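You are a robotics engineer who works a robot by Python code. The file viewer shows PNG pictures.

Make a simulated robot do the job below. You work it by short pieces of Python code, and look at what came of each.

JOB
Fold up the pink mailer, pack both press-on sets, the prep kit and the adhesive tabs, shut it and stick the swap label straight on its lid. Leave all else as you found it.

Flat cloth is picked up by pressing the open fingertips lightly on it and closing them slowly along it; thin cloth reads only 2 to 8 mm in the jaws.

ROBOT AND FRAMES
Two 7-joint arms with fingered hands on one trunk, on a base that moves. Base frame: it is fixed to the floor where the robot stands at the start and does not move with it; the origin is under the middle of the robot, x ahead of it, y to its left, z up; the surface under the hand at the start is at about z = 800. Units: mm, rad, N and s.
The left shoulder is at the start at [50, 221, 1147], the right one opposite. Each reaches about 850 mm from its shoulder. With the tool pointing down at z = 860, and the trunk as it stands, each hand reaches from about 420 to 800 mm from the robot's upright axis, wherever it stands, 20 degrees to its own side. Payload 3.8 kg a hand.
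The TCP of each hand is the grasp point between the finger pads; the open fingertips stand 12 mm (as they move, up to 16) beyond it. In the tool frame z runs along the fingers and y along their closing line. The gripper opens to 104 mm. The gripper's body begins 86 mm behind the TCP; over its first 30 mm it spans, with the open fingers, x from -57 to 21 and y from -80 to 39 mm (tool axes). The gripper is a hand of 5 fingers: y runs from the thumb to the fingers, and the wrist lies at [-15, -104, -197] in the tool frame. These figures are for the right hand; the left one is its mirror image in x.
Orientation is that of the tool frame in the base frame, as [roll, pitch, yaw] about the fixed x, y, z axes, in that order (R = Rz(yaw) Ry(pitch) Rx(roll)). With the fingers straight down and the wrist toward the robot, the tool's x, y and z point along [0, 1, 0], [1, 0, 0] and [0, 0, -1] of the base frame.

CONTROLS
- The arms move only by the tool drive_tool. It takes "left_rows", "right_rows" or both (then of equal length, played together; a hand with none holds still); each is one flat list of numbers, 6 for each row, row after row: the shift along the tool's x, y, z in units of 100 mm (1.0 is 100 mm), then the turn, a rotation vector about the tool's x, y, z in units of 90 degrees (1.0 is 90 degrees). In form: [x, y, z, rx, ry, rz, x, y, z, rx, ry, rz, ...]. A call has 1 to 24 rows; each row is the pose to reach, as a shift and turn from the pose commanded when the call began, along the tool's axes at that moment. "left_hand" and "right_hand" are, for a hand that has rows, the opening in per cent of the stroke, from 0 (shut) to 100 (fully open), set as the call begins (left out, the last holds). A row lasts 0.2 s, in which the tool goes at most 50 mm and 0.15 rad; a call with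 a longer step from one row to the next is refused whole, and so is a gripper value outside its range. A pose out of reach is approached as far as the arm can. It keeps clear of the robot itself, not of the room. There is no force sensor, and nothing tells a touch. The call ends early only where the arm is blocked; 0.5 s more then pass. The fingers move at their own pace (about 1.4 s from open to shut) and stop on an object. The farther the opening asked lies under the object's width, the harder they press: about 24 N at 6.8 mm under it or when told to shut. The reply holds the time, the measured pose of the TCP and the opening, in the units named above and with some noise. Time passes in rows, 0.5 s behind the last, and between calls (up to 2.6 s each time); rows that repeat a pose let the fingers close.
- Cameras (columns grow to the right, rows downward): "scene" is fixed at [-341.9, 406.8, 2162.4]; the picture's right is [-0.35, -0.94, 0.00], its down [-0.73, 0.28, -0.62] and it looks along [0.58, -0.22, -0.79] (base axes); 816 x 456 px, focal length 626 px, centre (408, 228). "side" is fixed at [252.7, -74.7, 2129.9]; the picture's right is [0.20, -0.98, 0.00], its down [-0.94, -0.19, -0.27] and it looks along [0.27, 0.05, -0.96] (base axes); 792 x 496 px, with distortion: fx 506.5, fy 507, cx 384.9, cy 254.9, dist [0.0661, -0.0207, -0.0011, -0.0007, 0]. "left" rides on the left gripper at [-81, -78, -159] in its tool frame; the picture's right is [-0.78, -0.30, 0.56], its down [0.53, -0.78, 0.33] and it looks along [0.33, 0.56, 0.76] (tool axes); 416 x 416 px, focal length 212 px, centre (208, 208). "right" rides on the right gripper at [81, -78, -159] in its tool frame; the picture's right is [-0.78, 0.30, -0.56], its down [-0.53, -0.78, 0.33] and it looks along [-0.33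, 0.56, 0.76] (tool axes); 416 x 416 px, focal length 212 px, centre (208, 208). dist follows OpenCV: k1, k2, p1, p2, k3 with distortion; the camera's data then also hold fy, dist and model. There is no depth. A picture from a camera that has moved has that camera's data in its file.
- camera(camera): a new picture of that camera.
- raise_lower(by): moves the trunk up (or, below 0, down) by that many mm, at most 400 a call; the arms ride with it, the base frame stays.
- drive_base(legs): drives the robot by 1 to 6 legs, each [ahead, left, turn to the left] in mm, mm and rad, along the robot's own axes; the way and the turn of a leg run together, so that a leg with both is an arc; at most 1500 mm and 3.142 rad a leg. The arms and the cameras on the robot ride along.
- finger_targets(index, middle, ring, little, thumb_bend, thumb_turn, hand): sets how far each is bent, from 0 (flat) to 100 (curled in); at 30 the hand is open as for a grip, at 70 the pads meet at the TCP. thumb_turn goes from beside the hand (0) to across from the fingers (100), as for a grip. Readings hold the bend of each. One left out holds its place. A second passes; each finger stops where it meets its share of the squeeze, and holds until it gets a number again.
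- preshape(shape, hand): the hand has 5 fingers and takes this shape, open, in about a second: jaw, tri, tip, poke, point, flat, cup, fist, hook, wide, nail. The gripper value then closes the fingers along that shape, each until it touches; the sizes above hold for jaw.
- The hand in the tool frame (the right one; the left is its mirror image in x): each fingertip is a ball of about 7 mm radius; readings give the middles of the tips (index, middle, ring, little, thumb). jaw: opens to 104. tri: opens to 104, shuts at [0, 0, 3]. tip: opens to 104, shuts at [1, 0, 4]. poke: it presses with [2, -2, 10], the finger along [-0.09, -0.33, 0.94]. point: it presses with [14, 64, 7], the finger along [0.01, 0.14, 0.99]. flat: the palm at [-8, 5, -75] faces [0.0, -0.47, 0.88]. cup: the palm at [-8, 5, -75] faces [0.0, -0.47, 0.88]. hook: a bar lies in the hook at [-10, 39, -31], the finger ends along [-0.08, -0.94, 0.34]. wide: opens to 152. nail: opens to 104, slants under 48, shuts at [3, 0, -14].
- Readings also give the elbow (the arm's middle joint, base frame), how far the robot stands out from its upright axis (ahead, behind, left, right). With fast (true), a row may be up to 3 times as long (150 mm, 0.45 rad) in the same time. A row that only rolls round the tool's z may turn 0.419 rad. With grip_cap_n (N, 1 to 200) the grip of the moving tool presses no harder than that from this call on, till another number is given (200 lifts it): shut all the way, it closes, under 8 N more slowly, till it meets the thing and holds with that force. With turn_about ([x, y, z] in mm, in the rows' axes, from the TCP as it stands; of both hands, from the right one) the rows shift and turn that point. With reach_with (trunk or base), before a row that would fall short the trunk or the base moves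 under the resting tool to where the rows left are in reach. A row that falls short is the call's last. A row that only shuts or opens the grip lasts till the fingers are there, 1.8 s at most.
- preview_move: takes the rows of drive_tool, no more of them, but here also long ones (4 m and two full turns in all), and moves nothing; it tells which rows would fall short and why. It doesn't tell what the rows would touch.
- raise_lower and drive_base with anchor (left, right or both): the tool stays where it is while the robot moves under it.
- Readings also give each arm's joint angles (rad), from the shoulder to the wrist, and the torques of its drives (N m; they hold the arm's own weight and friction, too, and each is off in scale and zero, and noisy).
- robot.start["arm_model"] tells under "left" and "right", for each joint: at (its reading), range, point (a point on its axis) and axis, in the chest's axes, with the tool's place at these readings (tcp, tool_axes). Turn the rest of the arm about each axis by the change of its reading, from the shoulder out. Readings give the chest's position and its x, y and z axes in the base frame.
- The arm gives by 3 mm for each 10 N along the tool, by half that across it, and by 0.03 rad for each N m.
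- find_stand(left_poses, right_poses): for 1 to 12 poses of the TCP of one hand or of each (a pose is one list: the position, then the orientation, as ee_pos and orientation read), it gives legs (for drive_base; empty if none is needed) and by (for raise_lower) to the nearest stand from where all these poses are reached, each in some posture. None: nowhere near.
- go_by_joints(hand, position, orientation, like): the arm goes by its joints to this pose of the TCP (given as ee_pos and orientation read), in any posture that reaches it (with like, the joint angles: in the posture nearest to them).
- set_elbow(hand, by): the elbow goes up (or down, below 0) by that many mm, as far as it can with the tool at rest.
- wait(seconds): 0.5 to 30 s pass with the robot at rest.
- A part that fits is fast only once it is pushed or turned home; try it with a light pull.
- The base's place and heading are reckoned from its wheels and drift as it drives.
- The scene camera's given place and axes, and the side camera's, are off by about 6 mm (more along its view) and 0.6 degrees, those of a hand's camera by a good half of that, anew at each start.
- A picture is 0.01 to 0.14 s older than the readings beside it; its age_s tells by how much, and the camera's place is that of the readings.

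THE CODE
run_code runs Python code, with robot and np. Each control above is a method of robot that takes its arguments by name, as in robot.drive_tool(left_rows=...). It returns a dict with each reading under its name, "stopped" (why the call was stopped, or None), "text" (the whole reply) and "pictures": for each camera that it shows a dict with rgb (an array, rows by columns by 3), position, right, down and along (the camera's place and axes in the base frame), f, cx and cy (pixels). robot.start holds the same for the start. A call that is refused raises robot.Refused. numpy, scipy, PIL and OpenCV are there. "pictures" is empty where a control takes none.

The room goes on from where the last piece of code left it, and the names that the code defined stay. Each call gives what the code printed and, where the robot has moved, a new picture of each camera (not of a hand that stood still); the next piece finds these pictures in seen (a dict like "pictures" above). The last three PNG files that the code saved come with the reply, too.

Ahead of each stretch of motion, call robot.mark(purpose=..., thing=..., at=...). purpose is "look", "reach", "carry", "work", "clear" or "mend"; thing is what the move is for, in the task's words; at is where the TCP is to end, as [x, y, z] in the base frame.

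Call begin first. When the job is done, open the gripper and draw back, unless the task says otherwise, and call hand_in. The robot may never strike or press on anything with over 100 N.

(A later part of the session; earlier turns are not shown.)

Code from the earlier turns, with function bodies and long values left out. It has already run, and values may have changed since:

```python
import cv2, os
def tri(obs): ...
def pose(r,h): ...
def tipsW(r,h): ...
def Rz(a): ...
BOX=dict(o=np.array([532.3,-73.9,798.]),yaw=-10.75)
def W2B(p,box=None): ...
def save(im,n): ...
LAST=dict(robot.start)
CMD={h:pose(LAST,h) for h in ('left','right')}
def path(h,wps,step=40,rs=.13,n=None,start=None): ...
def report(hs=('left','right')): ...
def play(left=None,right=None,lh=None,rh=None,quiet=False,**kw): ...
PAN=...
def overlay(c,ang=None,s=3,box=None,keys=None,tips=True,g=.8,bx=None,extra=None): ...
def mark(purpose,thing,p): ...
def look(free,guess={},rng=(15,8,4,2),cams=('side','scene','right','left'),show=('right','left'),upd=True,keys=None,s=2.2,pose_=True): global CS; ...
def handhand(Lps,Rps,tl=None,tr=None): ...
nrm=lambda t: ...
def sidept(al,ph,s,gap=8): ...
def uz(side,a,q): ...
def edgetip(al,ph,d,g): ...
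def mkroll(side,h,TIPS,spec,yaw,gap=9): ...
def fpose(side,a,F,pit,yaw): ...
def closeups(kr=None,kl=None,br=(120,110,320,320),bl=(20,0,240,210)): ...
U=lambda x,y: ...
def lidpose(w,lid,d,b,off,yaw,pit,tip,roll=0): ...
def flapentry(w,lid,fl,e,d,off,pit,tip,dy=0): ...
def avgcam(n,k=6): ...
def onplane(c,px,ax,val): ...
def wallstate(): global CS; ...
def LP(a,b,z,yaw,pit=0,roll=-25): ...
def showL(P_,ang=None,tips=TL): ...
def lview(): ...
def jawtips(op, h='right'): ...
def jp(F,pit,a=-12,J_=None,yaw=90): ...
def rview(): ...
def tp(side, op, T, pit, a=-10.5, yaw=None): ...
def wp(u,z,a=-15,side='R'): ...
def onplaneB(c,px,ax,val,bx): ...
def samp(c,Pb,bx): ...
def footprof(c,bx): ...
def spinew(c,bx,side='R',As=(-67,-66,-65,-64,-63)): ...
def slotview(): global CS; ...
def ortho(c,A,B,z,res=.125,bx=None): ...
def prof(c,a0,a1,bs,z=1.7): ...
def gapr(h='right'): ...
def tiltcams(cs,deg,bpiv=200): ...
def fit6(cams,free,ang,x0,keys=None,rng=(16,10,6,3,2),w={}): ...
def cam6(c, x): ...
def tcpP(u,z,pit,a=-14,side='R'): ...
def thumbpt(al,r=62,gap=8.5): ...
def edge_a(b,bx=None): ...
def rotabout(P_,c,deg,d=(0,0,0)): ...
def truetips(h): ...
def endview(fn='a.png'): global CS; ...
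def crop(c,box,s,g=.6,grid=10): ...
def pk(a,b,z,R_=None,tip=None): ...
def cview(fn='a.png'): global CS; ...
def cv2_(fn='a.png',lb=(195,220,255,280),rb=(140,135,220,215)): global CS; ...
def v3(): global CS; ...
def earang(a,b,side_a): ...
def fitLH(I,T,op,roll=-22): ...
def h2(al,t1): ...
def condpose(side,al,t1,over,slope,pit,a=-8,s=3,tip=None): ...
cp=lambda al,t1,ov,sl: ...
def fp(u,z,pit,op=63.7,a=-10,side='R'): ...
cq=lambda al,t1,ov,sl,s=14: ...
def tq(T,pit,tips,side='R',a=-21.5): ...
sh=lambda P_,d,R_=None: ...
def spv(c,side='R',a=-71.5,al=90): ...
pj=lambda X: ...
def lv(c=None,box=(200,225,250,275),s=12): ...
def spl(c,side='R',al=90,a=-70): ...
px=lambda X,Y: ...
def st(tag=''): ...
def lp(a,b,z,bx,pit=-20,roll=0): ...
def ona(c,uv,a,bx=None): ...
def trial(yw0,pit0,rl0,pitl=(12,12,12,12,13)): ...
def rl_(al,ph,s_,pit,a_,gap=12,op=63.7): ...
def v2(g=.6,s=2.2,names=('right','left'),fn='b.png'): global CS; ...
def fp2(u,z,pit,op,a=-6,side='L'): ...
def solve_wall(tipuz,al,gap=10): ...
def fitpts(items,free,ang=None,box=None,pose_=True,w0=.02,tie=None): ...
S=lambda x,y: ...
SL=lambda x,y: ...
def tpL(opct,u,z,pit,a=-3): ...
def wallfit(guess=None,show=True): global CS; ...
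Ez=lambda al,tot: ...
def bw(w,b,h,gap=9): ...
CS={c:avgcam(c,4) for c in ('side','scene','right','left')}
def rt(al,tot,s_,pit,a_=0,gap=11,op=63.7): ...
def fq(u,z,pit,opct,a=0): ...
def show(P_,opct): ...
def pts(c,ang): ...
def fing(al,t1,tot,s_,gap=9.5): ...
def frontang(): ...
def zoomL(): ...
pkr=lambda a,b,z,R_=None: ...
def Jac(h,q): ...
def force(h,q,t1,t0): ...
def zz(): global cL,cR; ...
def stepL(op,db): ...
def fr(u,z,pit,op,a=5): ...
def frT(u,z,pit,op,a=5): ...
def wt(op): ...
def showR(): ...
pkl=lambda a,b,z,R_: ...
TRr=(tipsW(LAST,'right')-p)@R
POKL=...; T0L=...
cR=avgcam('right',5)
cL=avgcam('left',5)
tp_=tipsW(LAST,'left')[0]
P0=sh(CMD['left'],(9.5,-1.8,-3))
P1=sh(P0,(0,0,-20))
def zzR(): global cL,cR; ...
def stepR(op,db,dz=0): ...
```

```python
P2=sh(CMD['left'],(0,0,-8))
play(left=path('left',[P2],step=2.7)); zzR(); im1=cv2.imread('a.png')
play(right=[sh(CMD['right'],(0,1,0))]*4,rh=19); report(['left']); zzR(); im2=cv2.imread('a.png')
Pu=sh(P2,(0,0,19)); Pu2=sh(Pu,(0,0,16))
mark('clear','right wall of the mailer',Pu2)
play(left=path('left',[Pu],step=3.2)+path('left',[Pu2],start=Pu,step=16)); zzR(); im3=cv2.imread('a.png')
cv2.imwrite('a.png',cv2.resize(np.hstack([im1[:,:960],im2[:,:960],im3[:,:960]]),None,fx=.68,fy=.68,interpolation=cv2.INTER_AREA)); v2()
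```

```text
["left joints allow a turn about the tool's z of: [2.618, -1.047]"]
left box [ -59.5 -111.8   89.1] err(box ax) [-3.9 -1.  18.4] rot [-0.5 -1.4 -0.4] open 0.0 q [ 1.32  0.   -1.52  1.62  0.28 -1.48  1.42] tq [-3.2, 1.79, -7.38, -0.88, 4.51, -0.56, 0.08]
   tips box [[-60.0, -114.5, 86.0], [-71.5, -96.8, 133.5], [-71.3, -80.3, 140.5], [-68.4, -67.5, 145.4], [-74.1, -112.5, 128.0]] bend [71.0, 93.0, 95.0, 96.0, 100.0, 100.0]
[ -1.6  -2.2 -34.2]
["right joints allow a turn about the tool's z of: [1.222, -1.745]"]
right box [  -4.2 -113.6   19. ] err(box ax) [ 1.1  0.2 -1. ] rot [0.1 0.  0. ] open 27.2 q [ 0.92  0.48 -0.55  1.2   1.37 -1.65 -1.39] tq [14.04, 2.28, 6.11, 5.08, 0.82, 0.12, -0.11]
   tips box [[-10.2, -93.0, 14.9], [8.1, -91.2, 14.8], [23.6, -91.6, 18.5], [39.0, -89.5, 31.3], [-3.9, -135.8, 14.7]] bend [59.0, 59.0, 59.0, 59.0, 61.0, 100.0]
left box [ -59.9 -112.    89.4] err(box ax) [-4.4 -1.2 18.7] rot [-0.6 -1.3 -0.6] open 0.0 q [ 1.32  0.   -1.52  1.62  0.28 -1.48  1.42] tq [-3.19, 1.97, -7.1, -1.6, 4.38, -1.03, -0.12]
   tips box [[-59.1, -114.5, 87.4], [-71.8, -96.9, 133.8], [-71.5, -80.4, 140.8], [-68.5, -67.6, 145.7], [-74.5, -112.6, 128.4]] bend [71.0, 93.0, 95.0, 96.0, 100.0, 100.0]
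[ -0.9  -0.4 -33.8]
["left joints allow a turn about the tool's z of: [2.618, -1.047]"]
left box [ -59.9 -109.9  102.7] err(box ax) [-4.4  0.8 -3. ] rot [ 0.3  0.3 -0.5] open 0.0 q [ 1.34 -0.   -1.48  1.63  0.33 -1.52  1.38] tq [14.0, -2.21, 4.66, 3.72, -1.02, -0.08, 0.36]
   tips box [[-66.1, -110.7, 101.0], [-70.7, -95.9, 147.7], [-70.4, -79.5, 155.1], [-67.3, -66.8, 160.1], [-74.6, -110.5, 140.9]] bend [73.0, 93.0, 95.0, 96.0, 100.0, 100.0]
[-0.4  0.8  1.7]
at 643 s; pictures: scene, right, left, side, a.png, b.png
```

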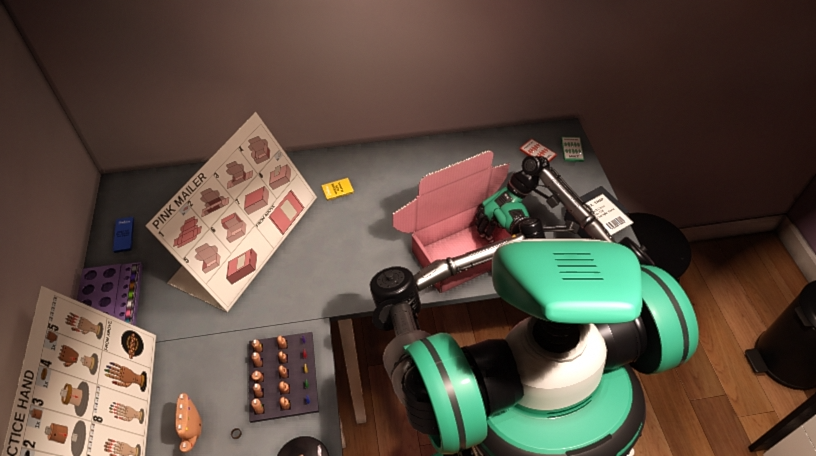

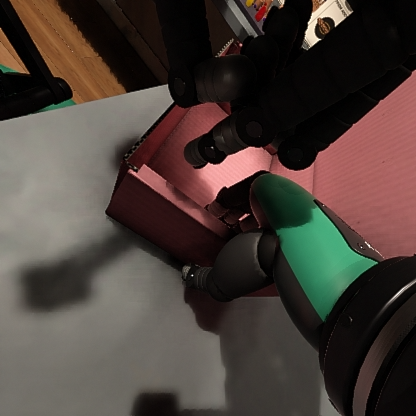

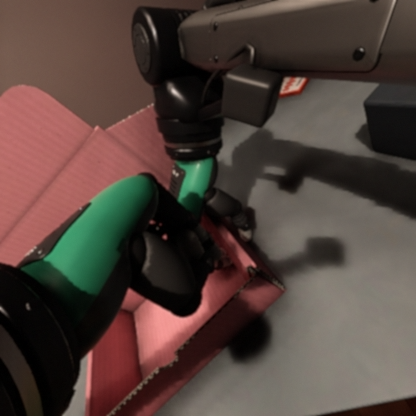

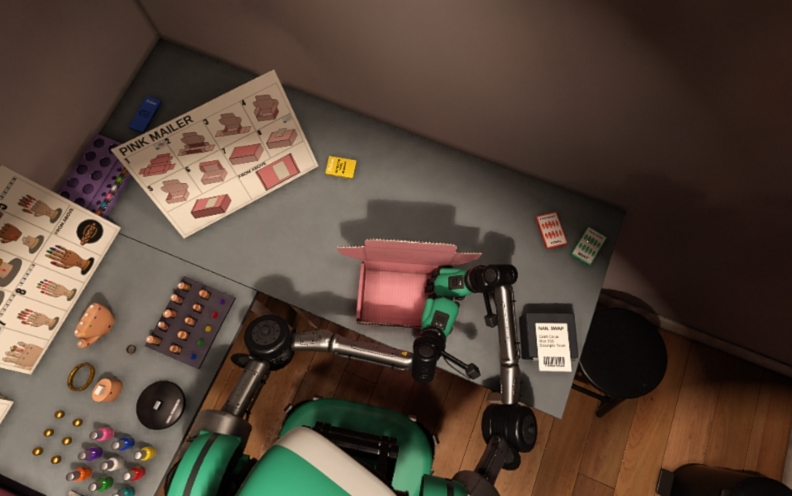

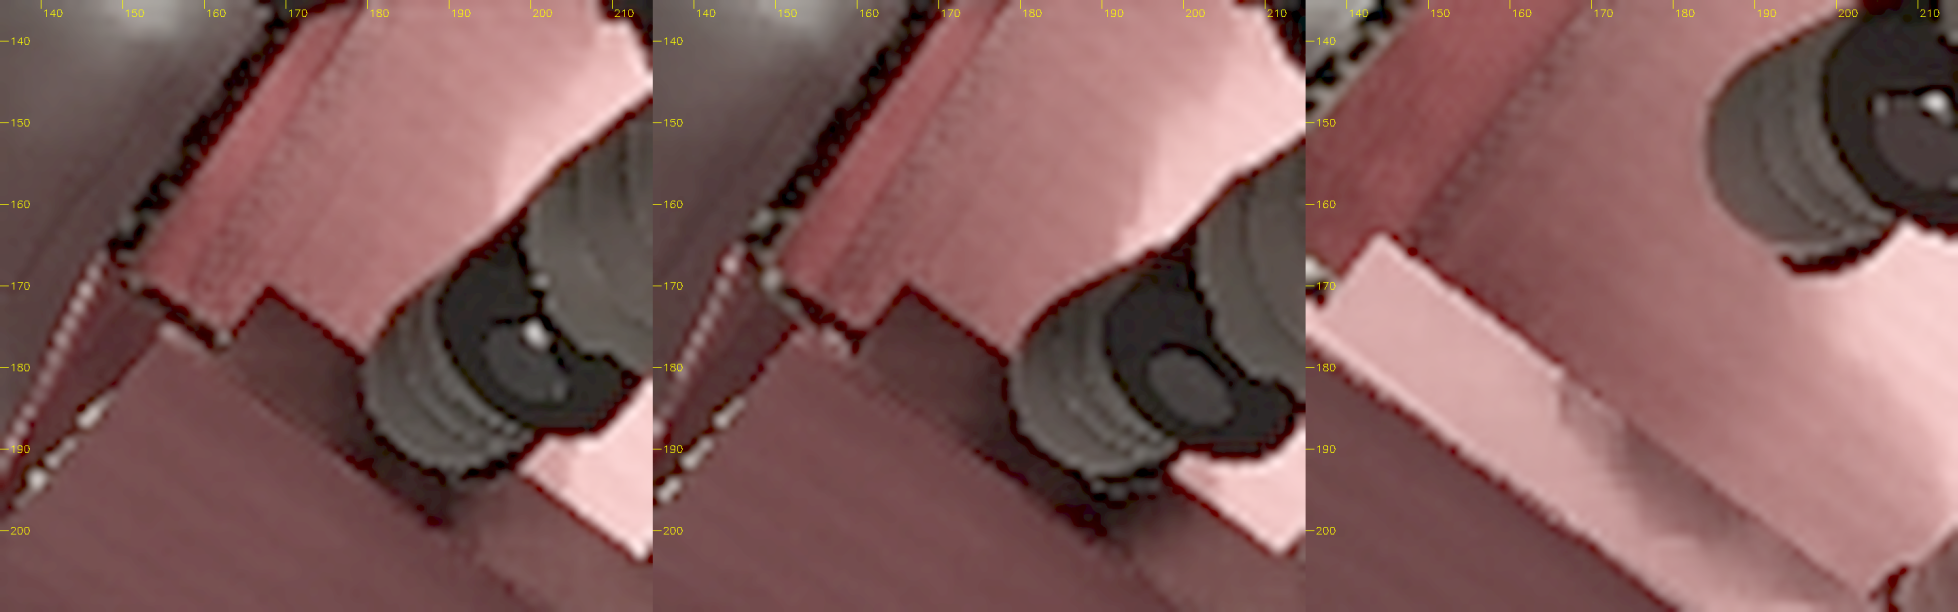

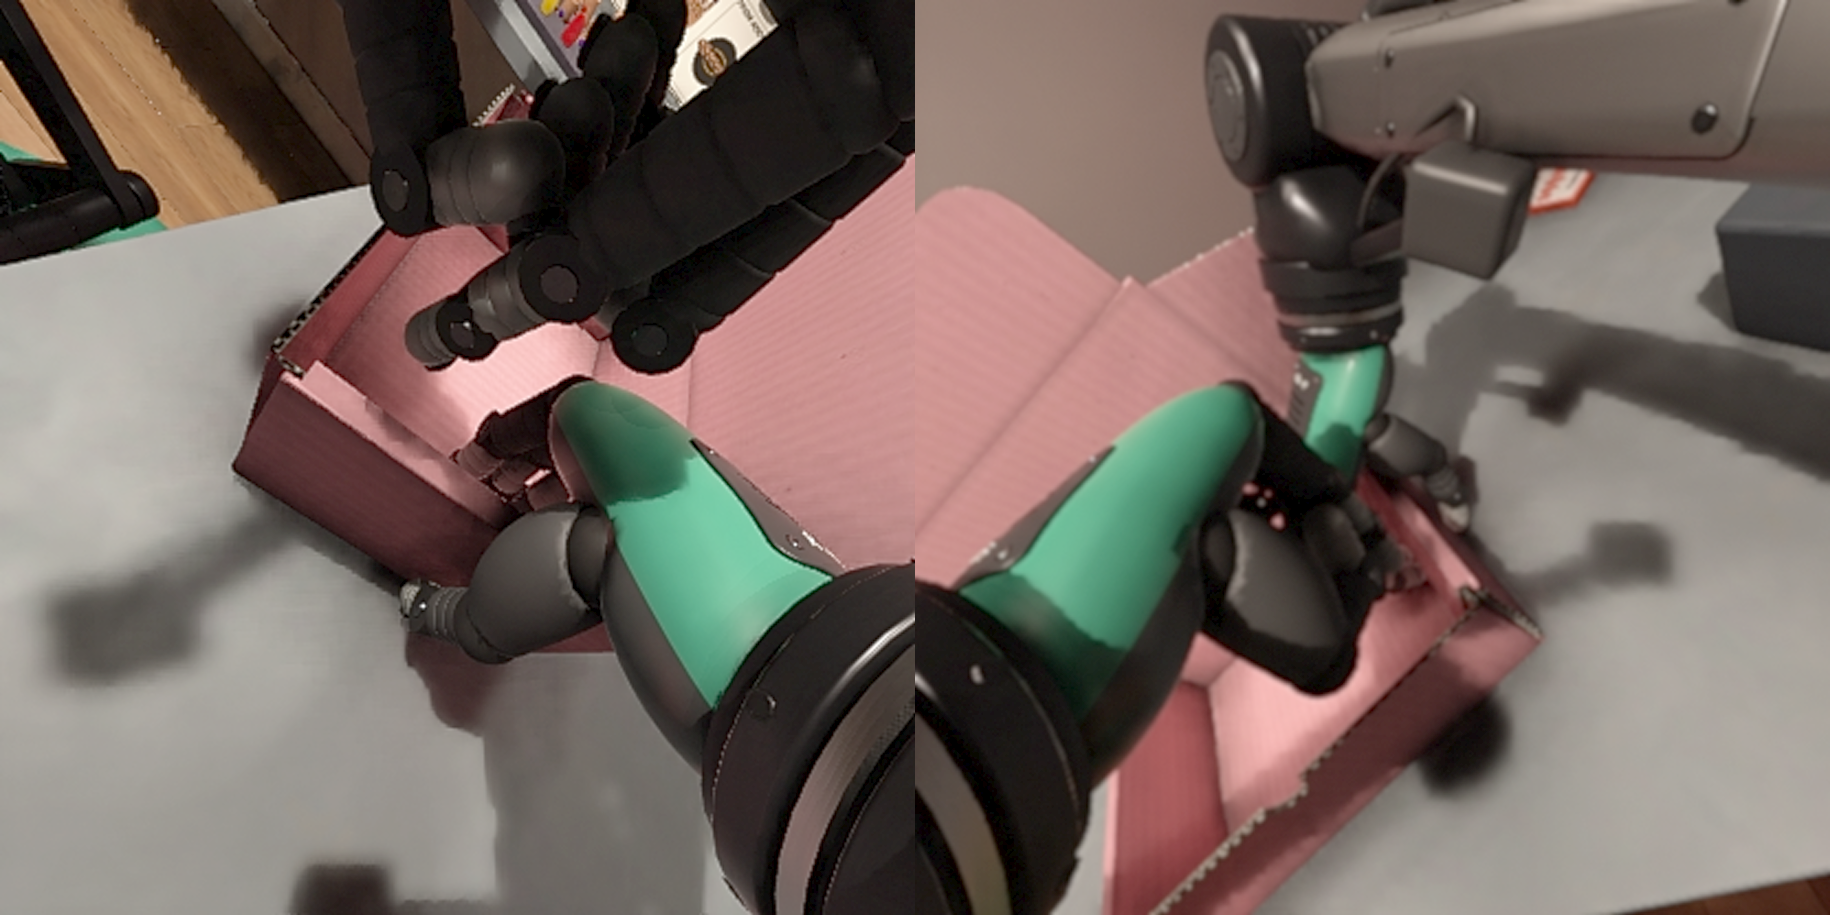

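```python
import inspect
v2()
save(np.hstack([crop(CS['side'],(300,150,520,330),4,.7,20),]),'a.png')
save(cv2.resize(CS['scene']['rgb'],None,fx=2,fy=2,interpolation=cv2.INTER_CUBIC),'c.png')
report()
```

```text
left box [ -59.9 -109.9  102.7] err(box ax) [-4.4  0.8 -3. ] rot [ 0.3  0.3 -0.5] open 0.0 q [ 1.34 -0.   -1.48  1.63  0.33 -1.52  1.38] tq [14.0, -2.21, 4.66, 3.72, -1.02, -0.08, 0.36]
   tips box [[-66.1, -110.7, 101.0], [-70.7, -95.9, 147.7], [-70.4, -79.5, 155.1], [-67.3, -66.8, 160.1], [-74.6, -110.5, 140.9]] bend [73.0, 93.0, 95.0, 96.0, 100.0, 100.0]
right box [  -0.9 -116.    18.7] err(box ax) [ 4.4 -2.2 -1.3] rot [ 0.3  0.  -0.1] open 27.5 q [ 0.92  0.49 -0.55  1.2   1.37 -1.65 -1.39] tq [13.5, 2.39, 6.08, 4.62, 0.75, 0.1, -0.06]
   tips box [[-7.6, -93.3, 14.6], [11.4, -93.6, 14.6], [26.9, -94.1, 18.3], [42.3, -92.0, 31.1], [-0.0, -138.9, 14.9]] bend [59.0, 59.0, 59.0, 59.0, 61.0, 100.0]
at 643 s; pictures: b.png, a.png, c.png
```

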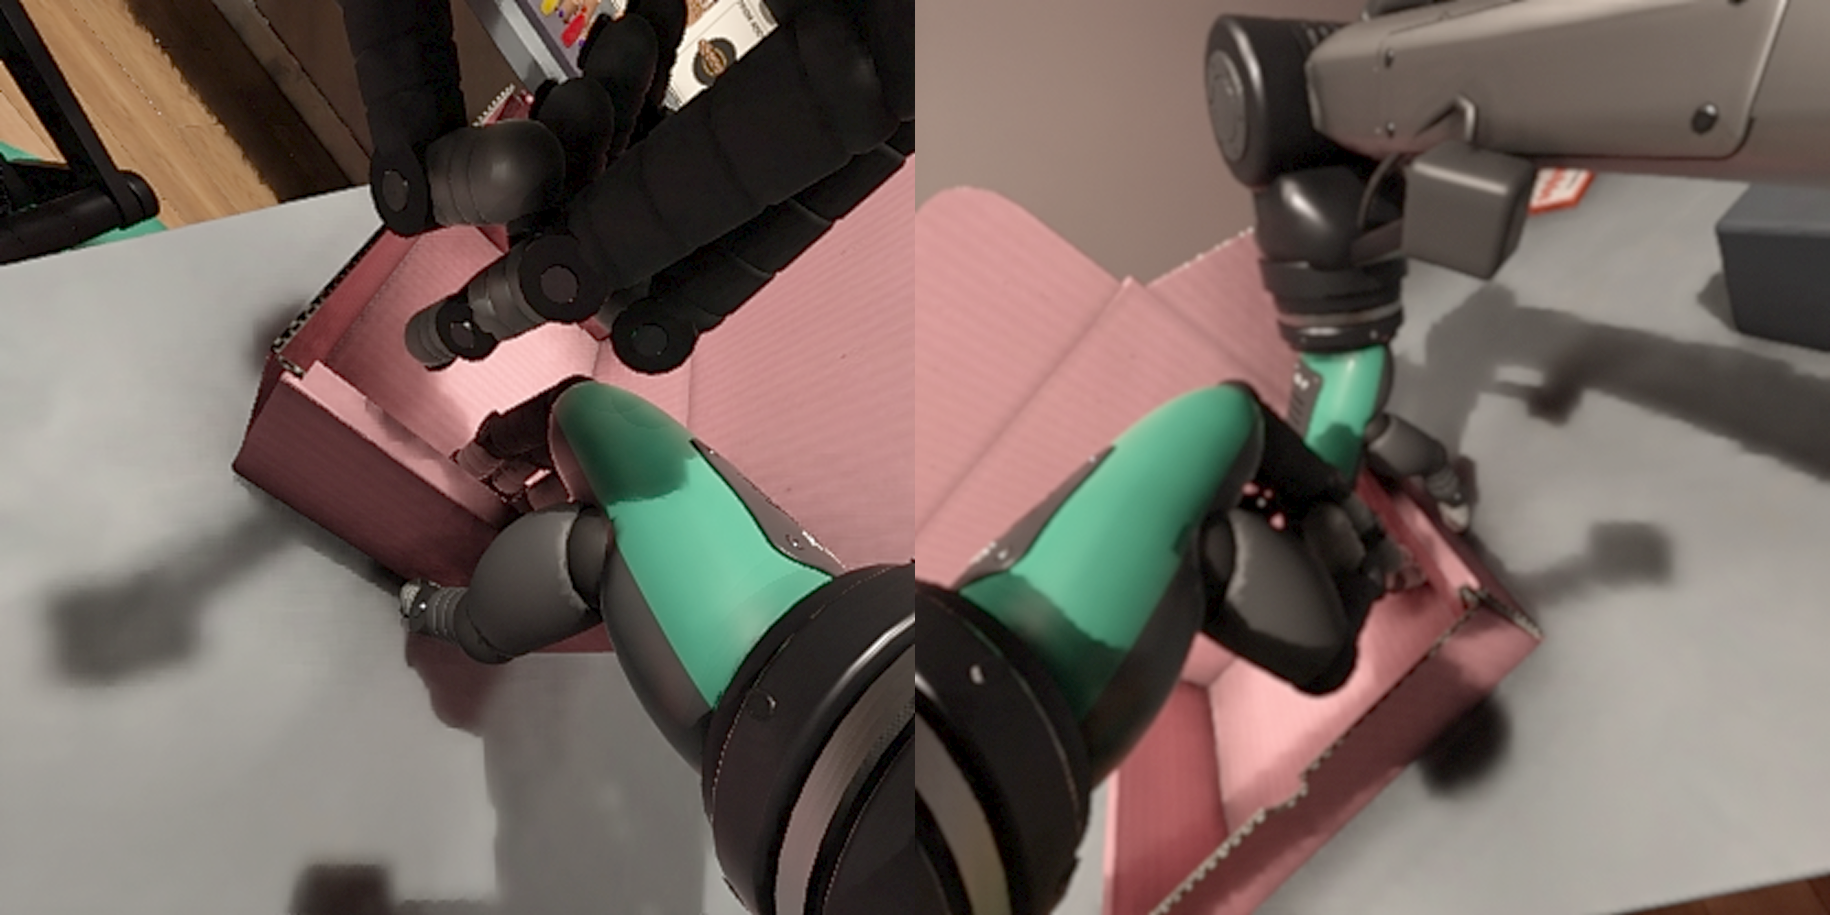

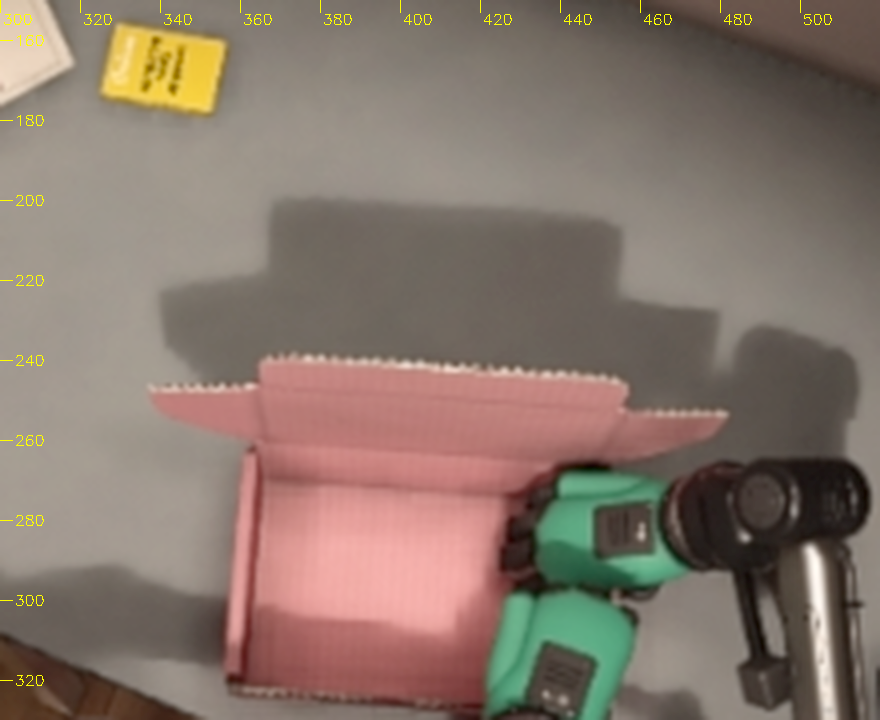

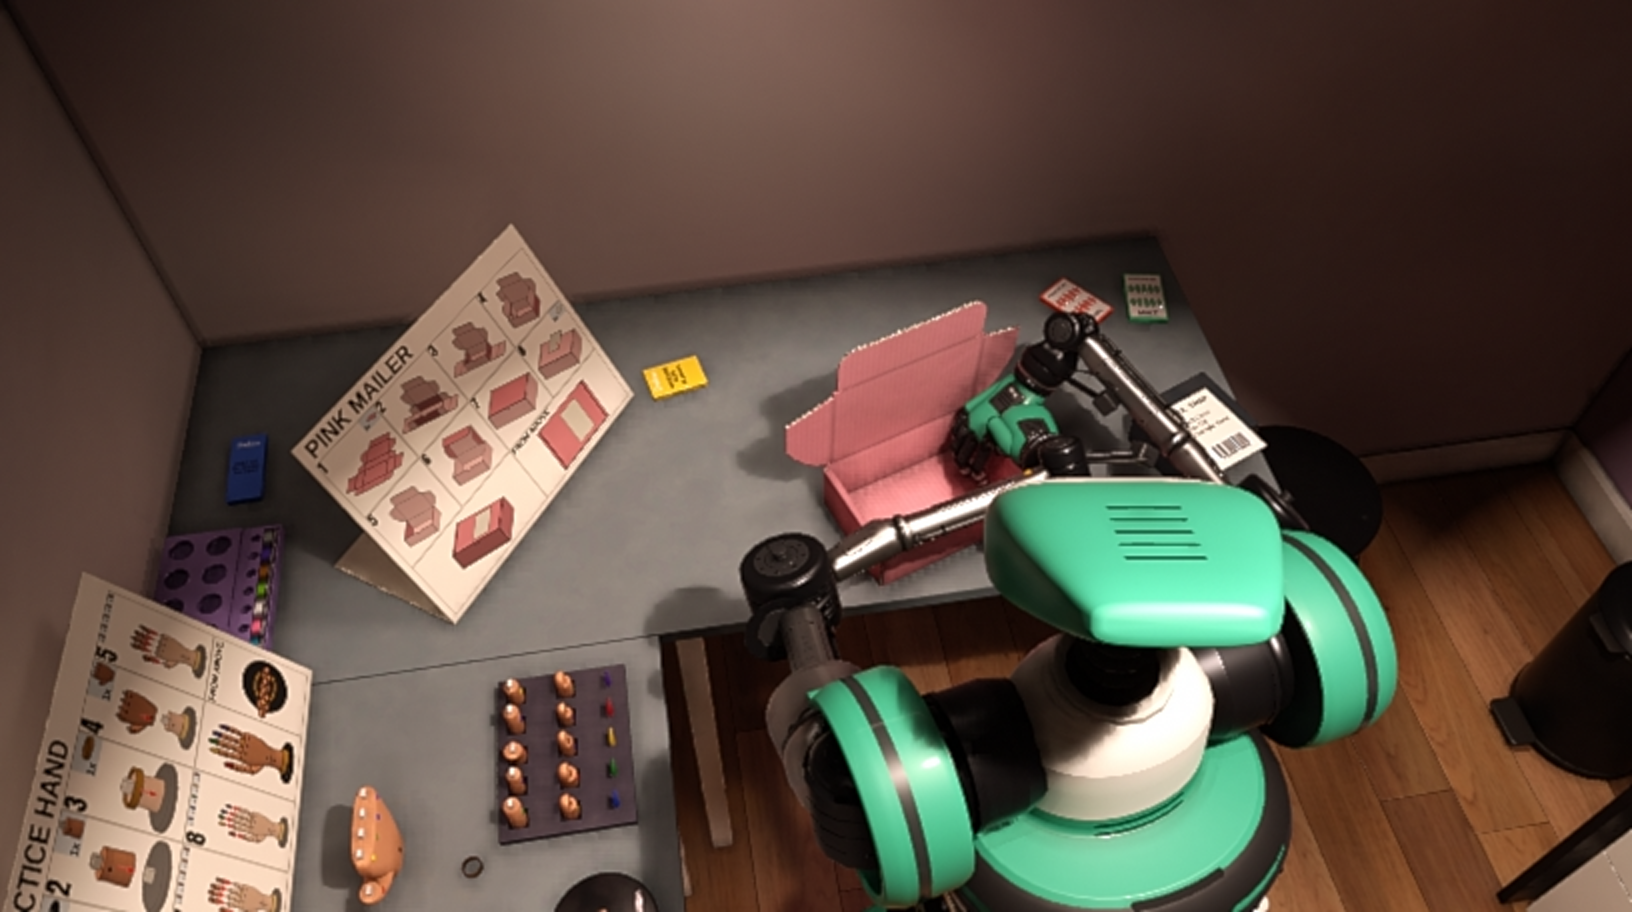

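```python
BOX0=dict(BOX)
BOX.update(o=np.array([525,-72,798.]),yaw=8.5)
nb,na=look(['front','back','lid','outR','spR','inR','flR','flL','tuck'],guess=dict(spR=70,inR=90),rng=(10,6,3,2),upd=False,show=('right','left'))
save(overlay(CS['side'],na,s=5,box=(320,220,520,360),bx=nb),'b.png')
for k in PAN: print(k,PAN[k][0],np.round(PAN[k][3],1).tolist() if k[-1]=='R' or k in('front','back','lid','tuck') else '')
```

```text
fit [518.5 -68.8 798. ] 7.24 {'front': np.float64(87.0), 'back': np.float64(83.0), 'lid': np.float64(10.8), 'outR': np.float64(90.2), 'spR': np.float64(30.7), 'inR': np.float64(126.3), 'flR': np.float64(-4.9), 'flL': np.float64(1.2), 'tuck': np.float64(-0.0)} n [155, 142, 46, 55] med 0.3
base None 
front base [[-74.2, -115.5], [-147.5, -115.5], [-147.5, 115.5], [-74.2, 115.5]]
back base [[74.2, -115.5], [146.8, -115.5], [146.8, 115.5], [74.2, 115.5]]
lid back [[146.8, -107.5], [290.7, -107.5], [290.7, 107.5], [146.8, 107.5]]
tuck lid [[290.7, -103.0], [342.0, -103.0], [354.0, -98.0], [359.5, -86.0], [359.5, 86.0], [354.0, 98.0], [342.0, 103.0], [290.7, 103.0]]
feL front 
beL back 
outL base 
spL outL 
inL spL 
flL lid 
feR front [[-77.0, -115.5], [-77.0, -182.0], [-81.0, -185.0], [-130.5, -185.0], [-143.0, -160.0], [-145.5, -115.5]]
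beR back [[77.0, -115.5], [77.0, -182.0], [81.0, -185.0], [130.0, -185.0], [142.5, -160.0], [145.0, -115.5]]
outR base [[-75.5, -118.5], [-75.5, -192.0], [75.5, -192.0], [75.5, -118.5]]
spR outR [[-71.5, -192.0], [-71.5, -199.0], [71.5, -199.0], [71.5, -192.0]]
inR spR [[-71.5, -199.0], [-69.0, -269.5], [-53.0, -269.5], [-52.0, -272.0], [-26.0, -272.0], [-25.0, -269.5], [25.0, -269.5], [26.0, -272.0], [52.0, -272.0], [53.0, -269.5], [69.0, -269.5], [71.5, -199.0]]
flR lid [[149.5, -107.5], [151.0, -120.0], [159.0, -136.0], [176.0, -151.0], [211.0, -171.5], [263.0, -171.5], [285.0, -107.5]]
at 643 s; pictures: a.png, b.png
```

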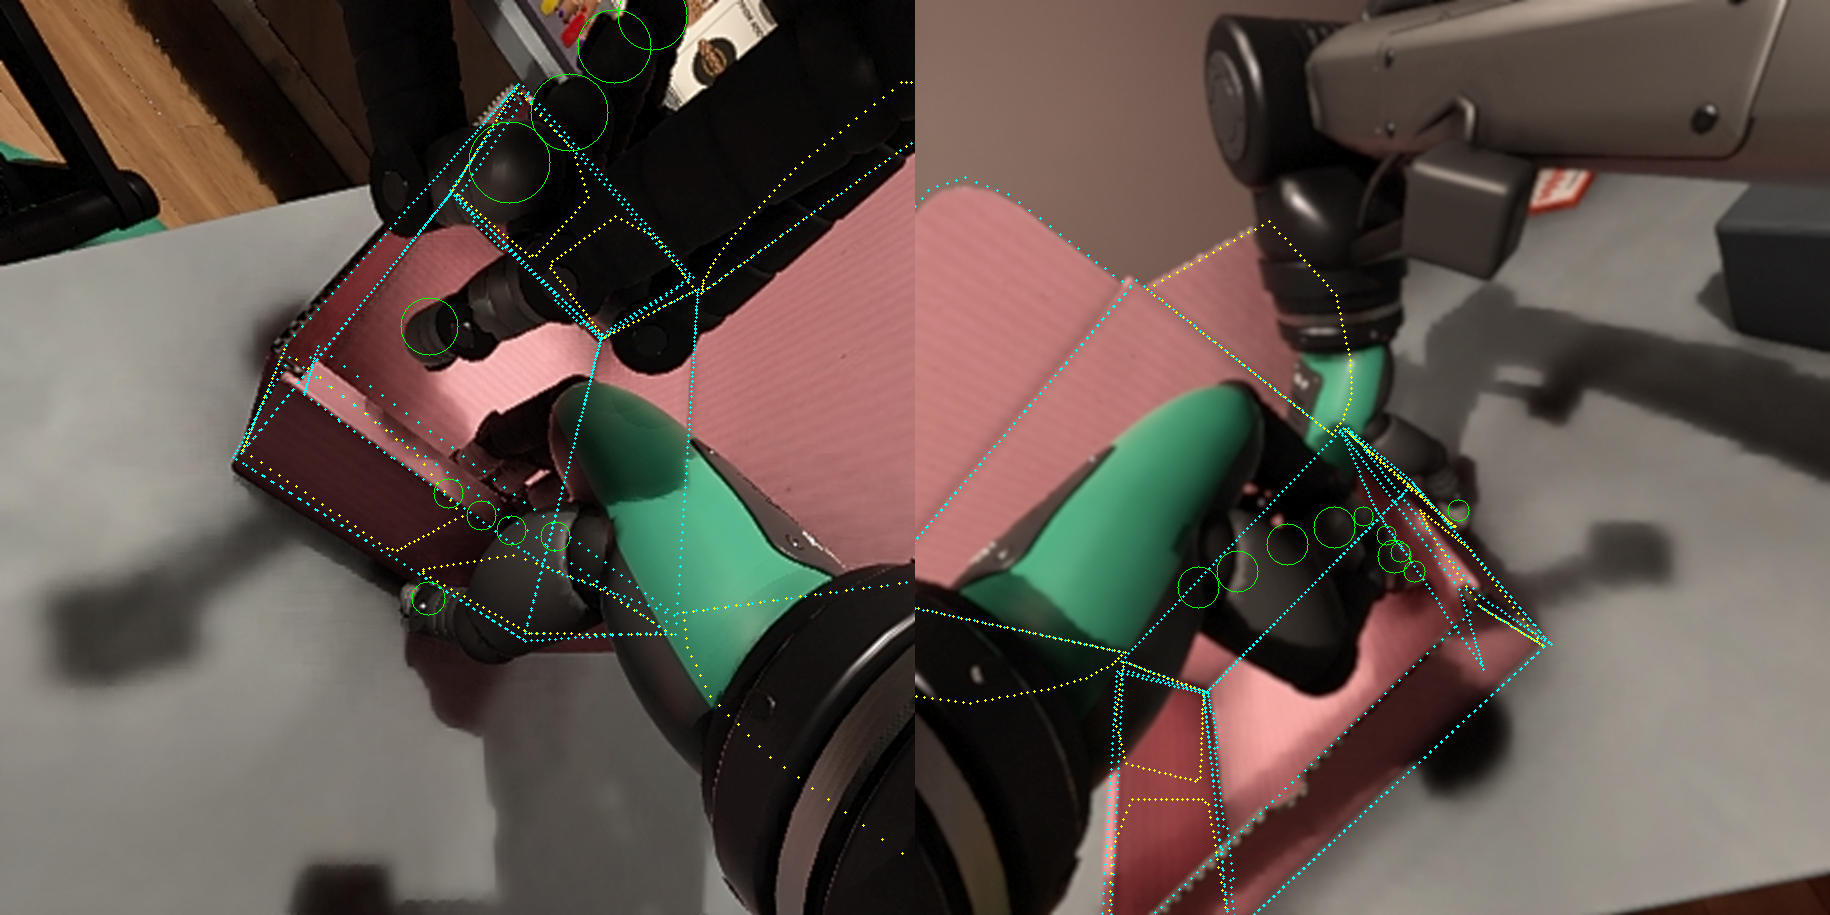

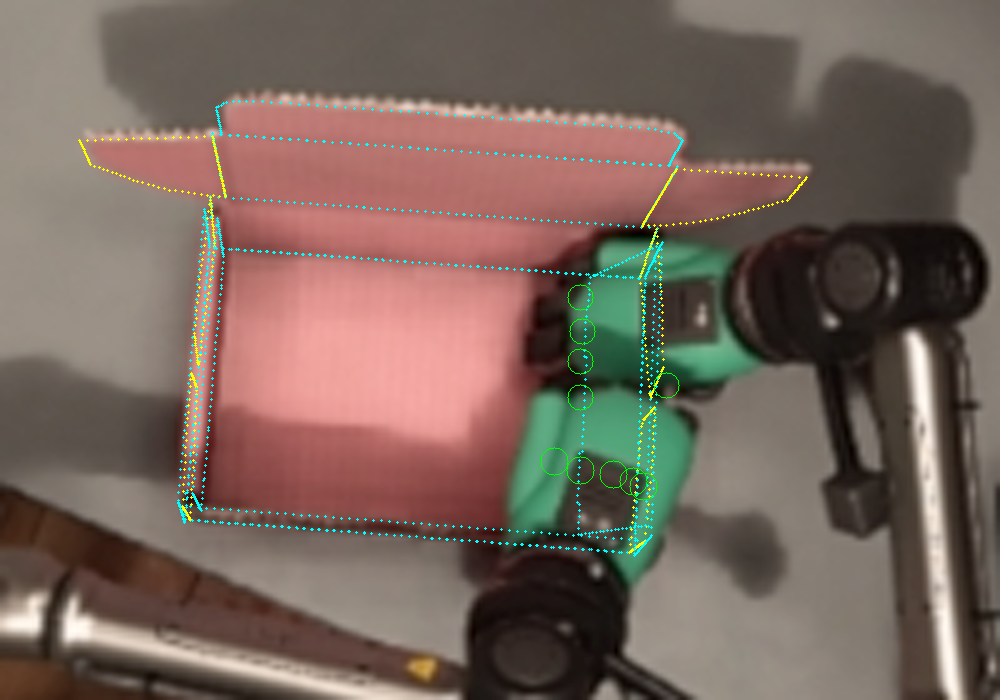

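```python
cR=avgcam('right',6); cL=avgcam('left',6)
save(crop(cR,(100,120,250,260),10,.5,10),'a.png')
save(crop(cL,(180,200,300,310),12,.5,10),'b.png')
```

```text
at 643 s; pictures: a.png, b.png
```

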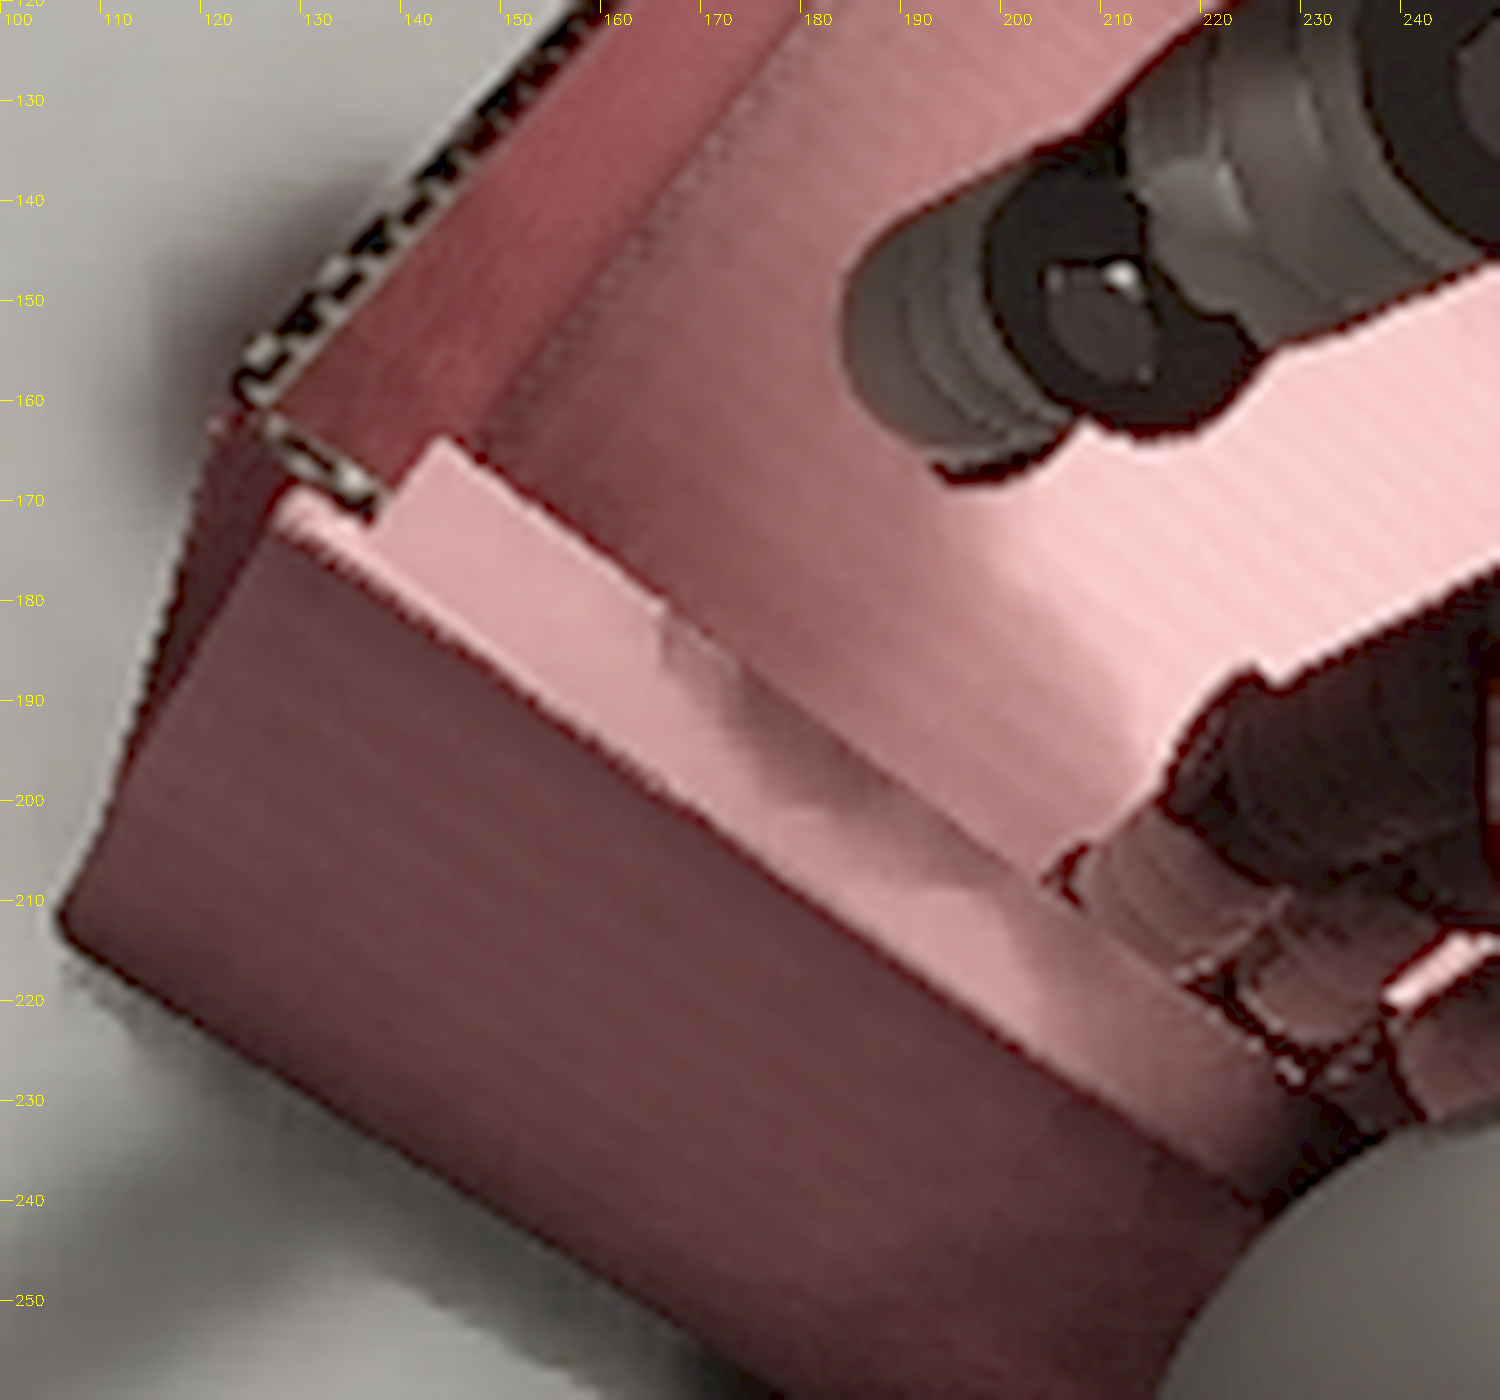

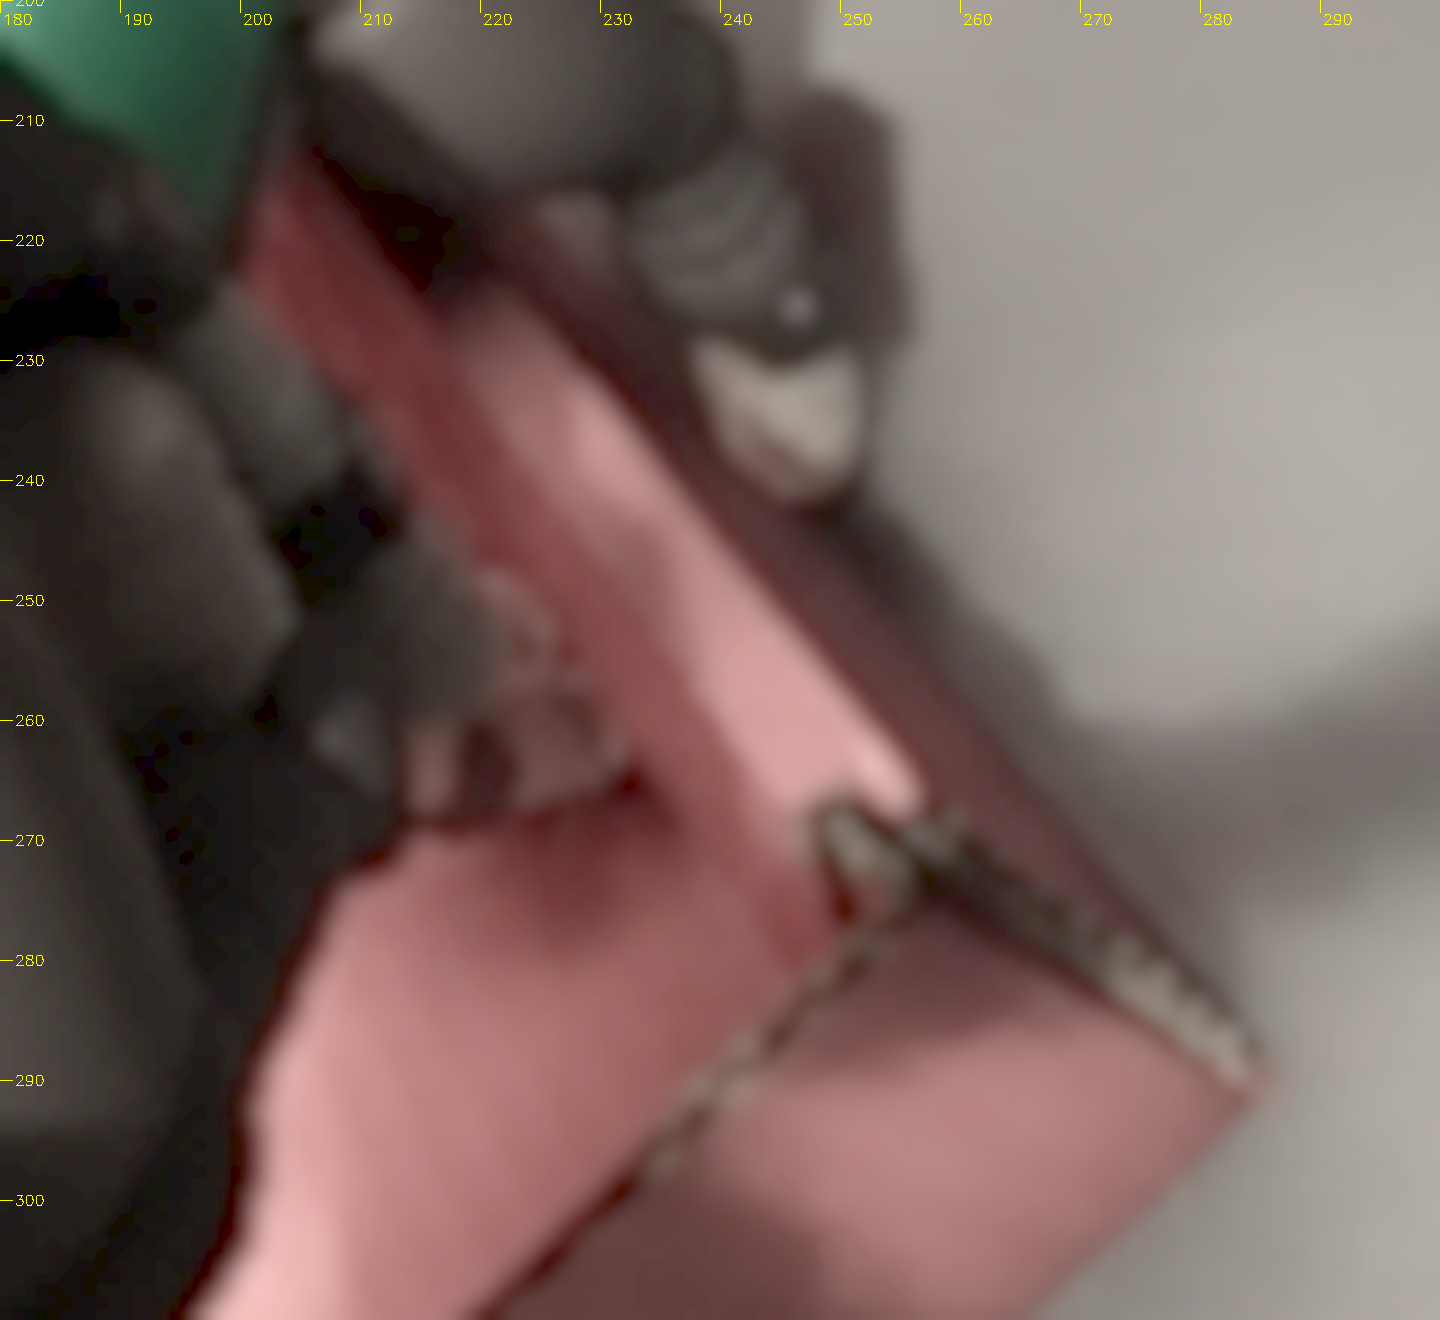

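```python
BOX.update(BOX0)
mark('mend','right inner wall of the pink mailer',CMD['right'])
g=stepR(9.5,0); print(g)
nb,na=look(['front','back','lid','outR','spR','inR','flR','flL','tuck'],guess=dict(spR=70,inR=108),rng=(10,6,3,2),upd=False,show=('right','left'))
cR=avgcam('right',6); save(crop(cR,(100,120,250,260),10,.5,10),'b.png'); report()
```

```text
["right joints allow a turn about the tool's z of: [1.047, -1.745]"]
9.5 open 14.1 F [-103.5 -103.1 -105.1] T -125.6 | L tip [ -60.3 -112.3   99.4] TCPz 102.2 [-0.1  0.1  0.7]
22.357562862036346
fit [516.2 -58.  798. ] 6.95 {'front': np.float64(85.7), 'back': np.float64(85.7), 'lid': np.float64(7.2), 'outR': np.float64(90.8), 'spR': np.float64(8.6), 'inR': np.float64(163.8), 'flR': np.float64(-6.9), 'flL': np.float64(-0.1), 'tuck': np.float64(0.6)} n [156, 167, 29, 44] med 0.3
left box [ -59.8 -110.1  102.2] err(box ax) [-4.2  0.7 -3.5] rot [ 0.3  0.3 -0.5] open 0.0 q [ 1.34 -0.   -1.48  1.63  0.33 -1.52  1.38] tq [13.0, -1.92, 4.94, 3.54, -0.92, 0.04, 0.3]
   tips box [[-60.3, -112.3, 99.4], [-70.6, -96.0, 147.2], [-70.2, -79.6, 154.6], [-67.1, -66.9, 159.6], [-74.3, -111.0, 141.2]] bend [71.0, 93.0, 95.0, 96.0, 100.0, 100.0]
right box [  -4.6 -114.2   19.1] err(box ax) [ 0.6 -0.4 -0.9] rot [ 0.2  0.  -0.1] open 14.1 q [ 0.92  0.49 -0.55  1.22  1.37 -1.66 -1.38] tq [13.99, 2.54, 6.08, 4.43, 0.87, 0.16, -0.07]
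   tips box [[-10.6, -103.5, 16.6], [6.0, -103.1, 17.1], [23.4, -105.1, 19.4], [37.9, -102.8, 30.6], [-3.9, -125.6, 17.9]] bend [68.0, 68.0, 69.0, 69.0, 65.0, 100.0]
at 645 s; pictures: scene, right, side, a.png, b.png
```

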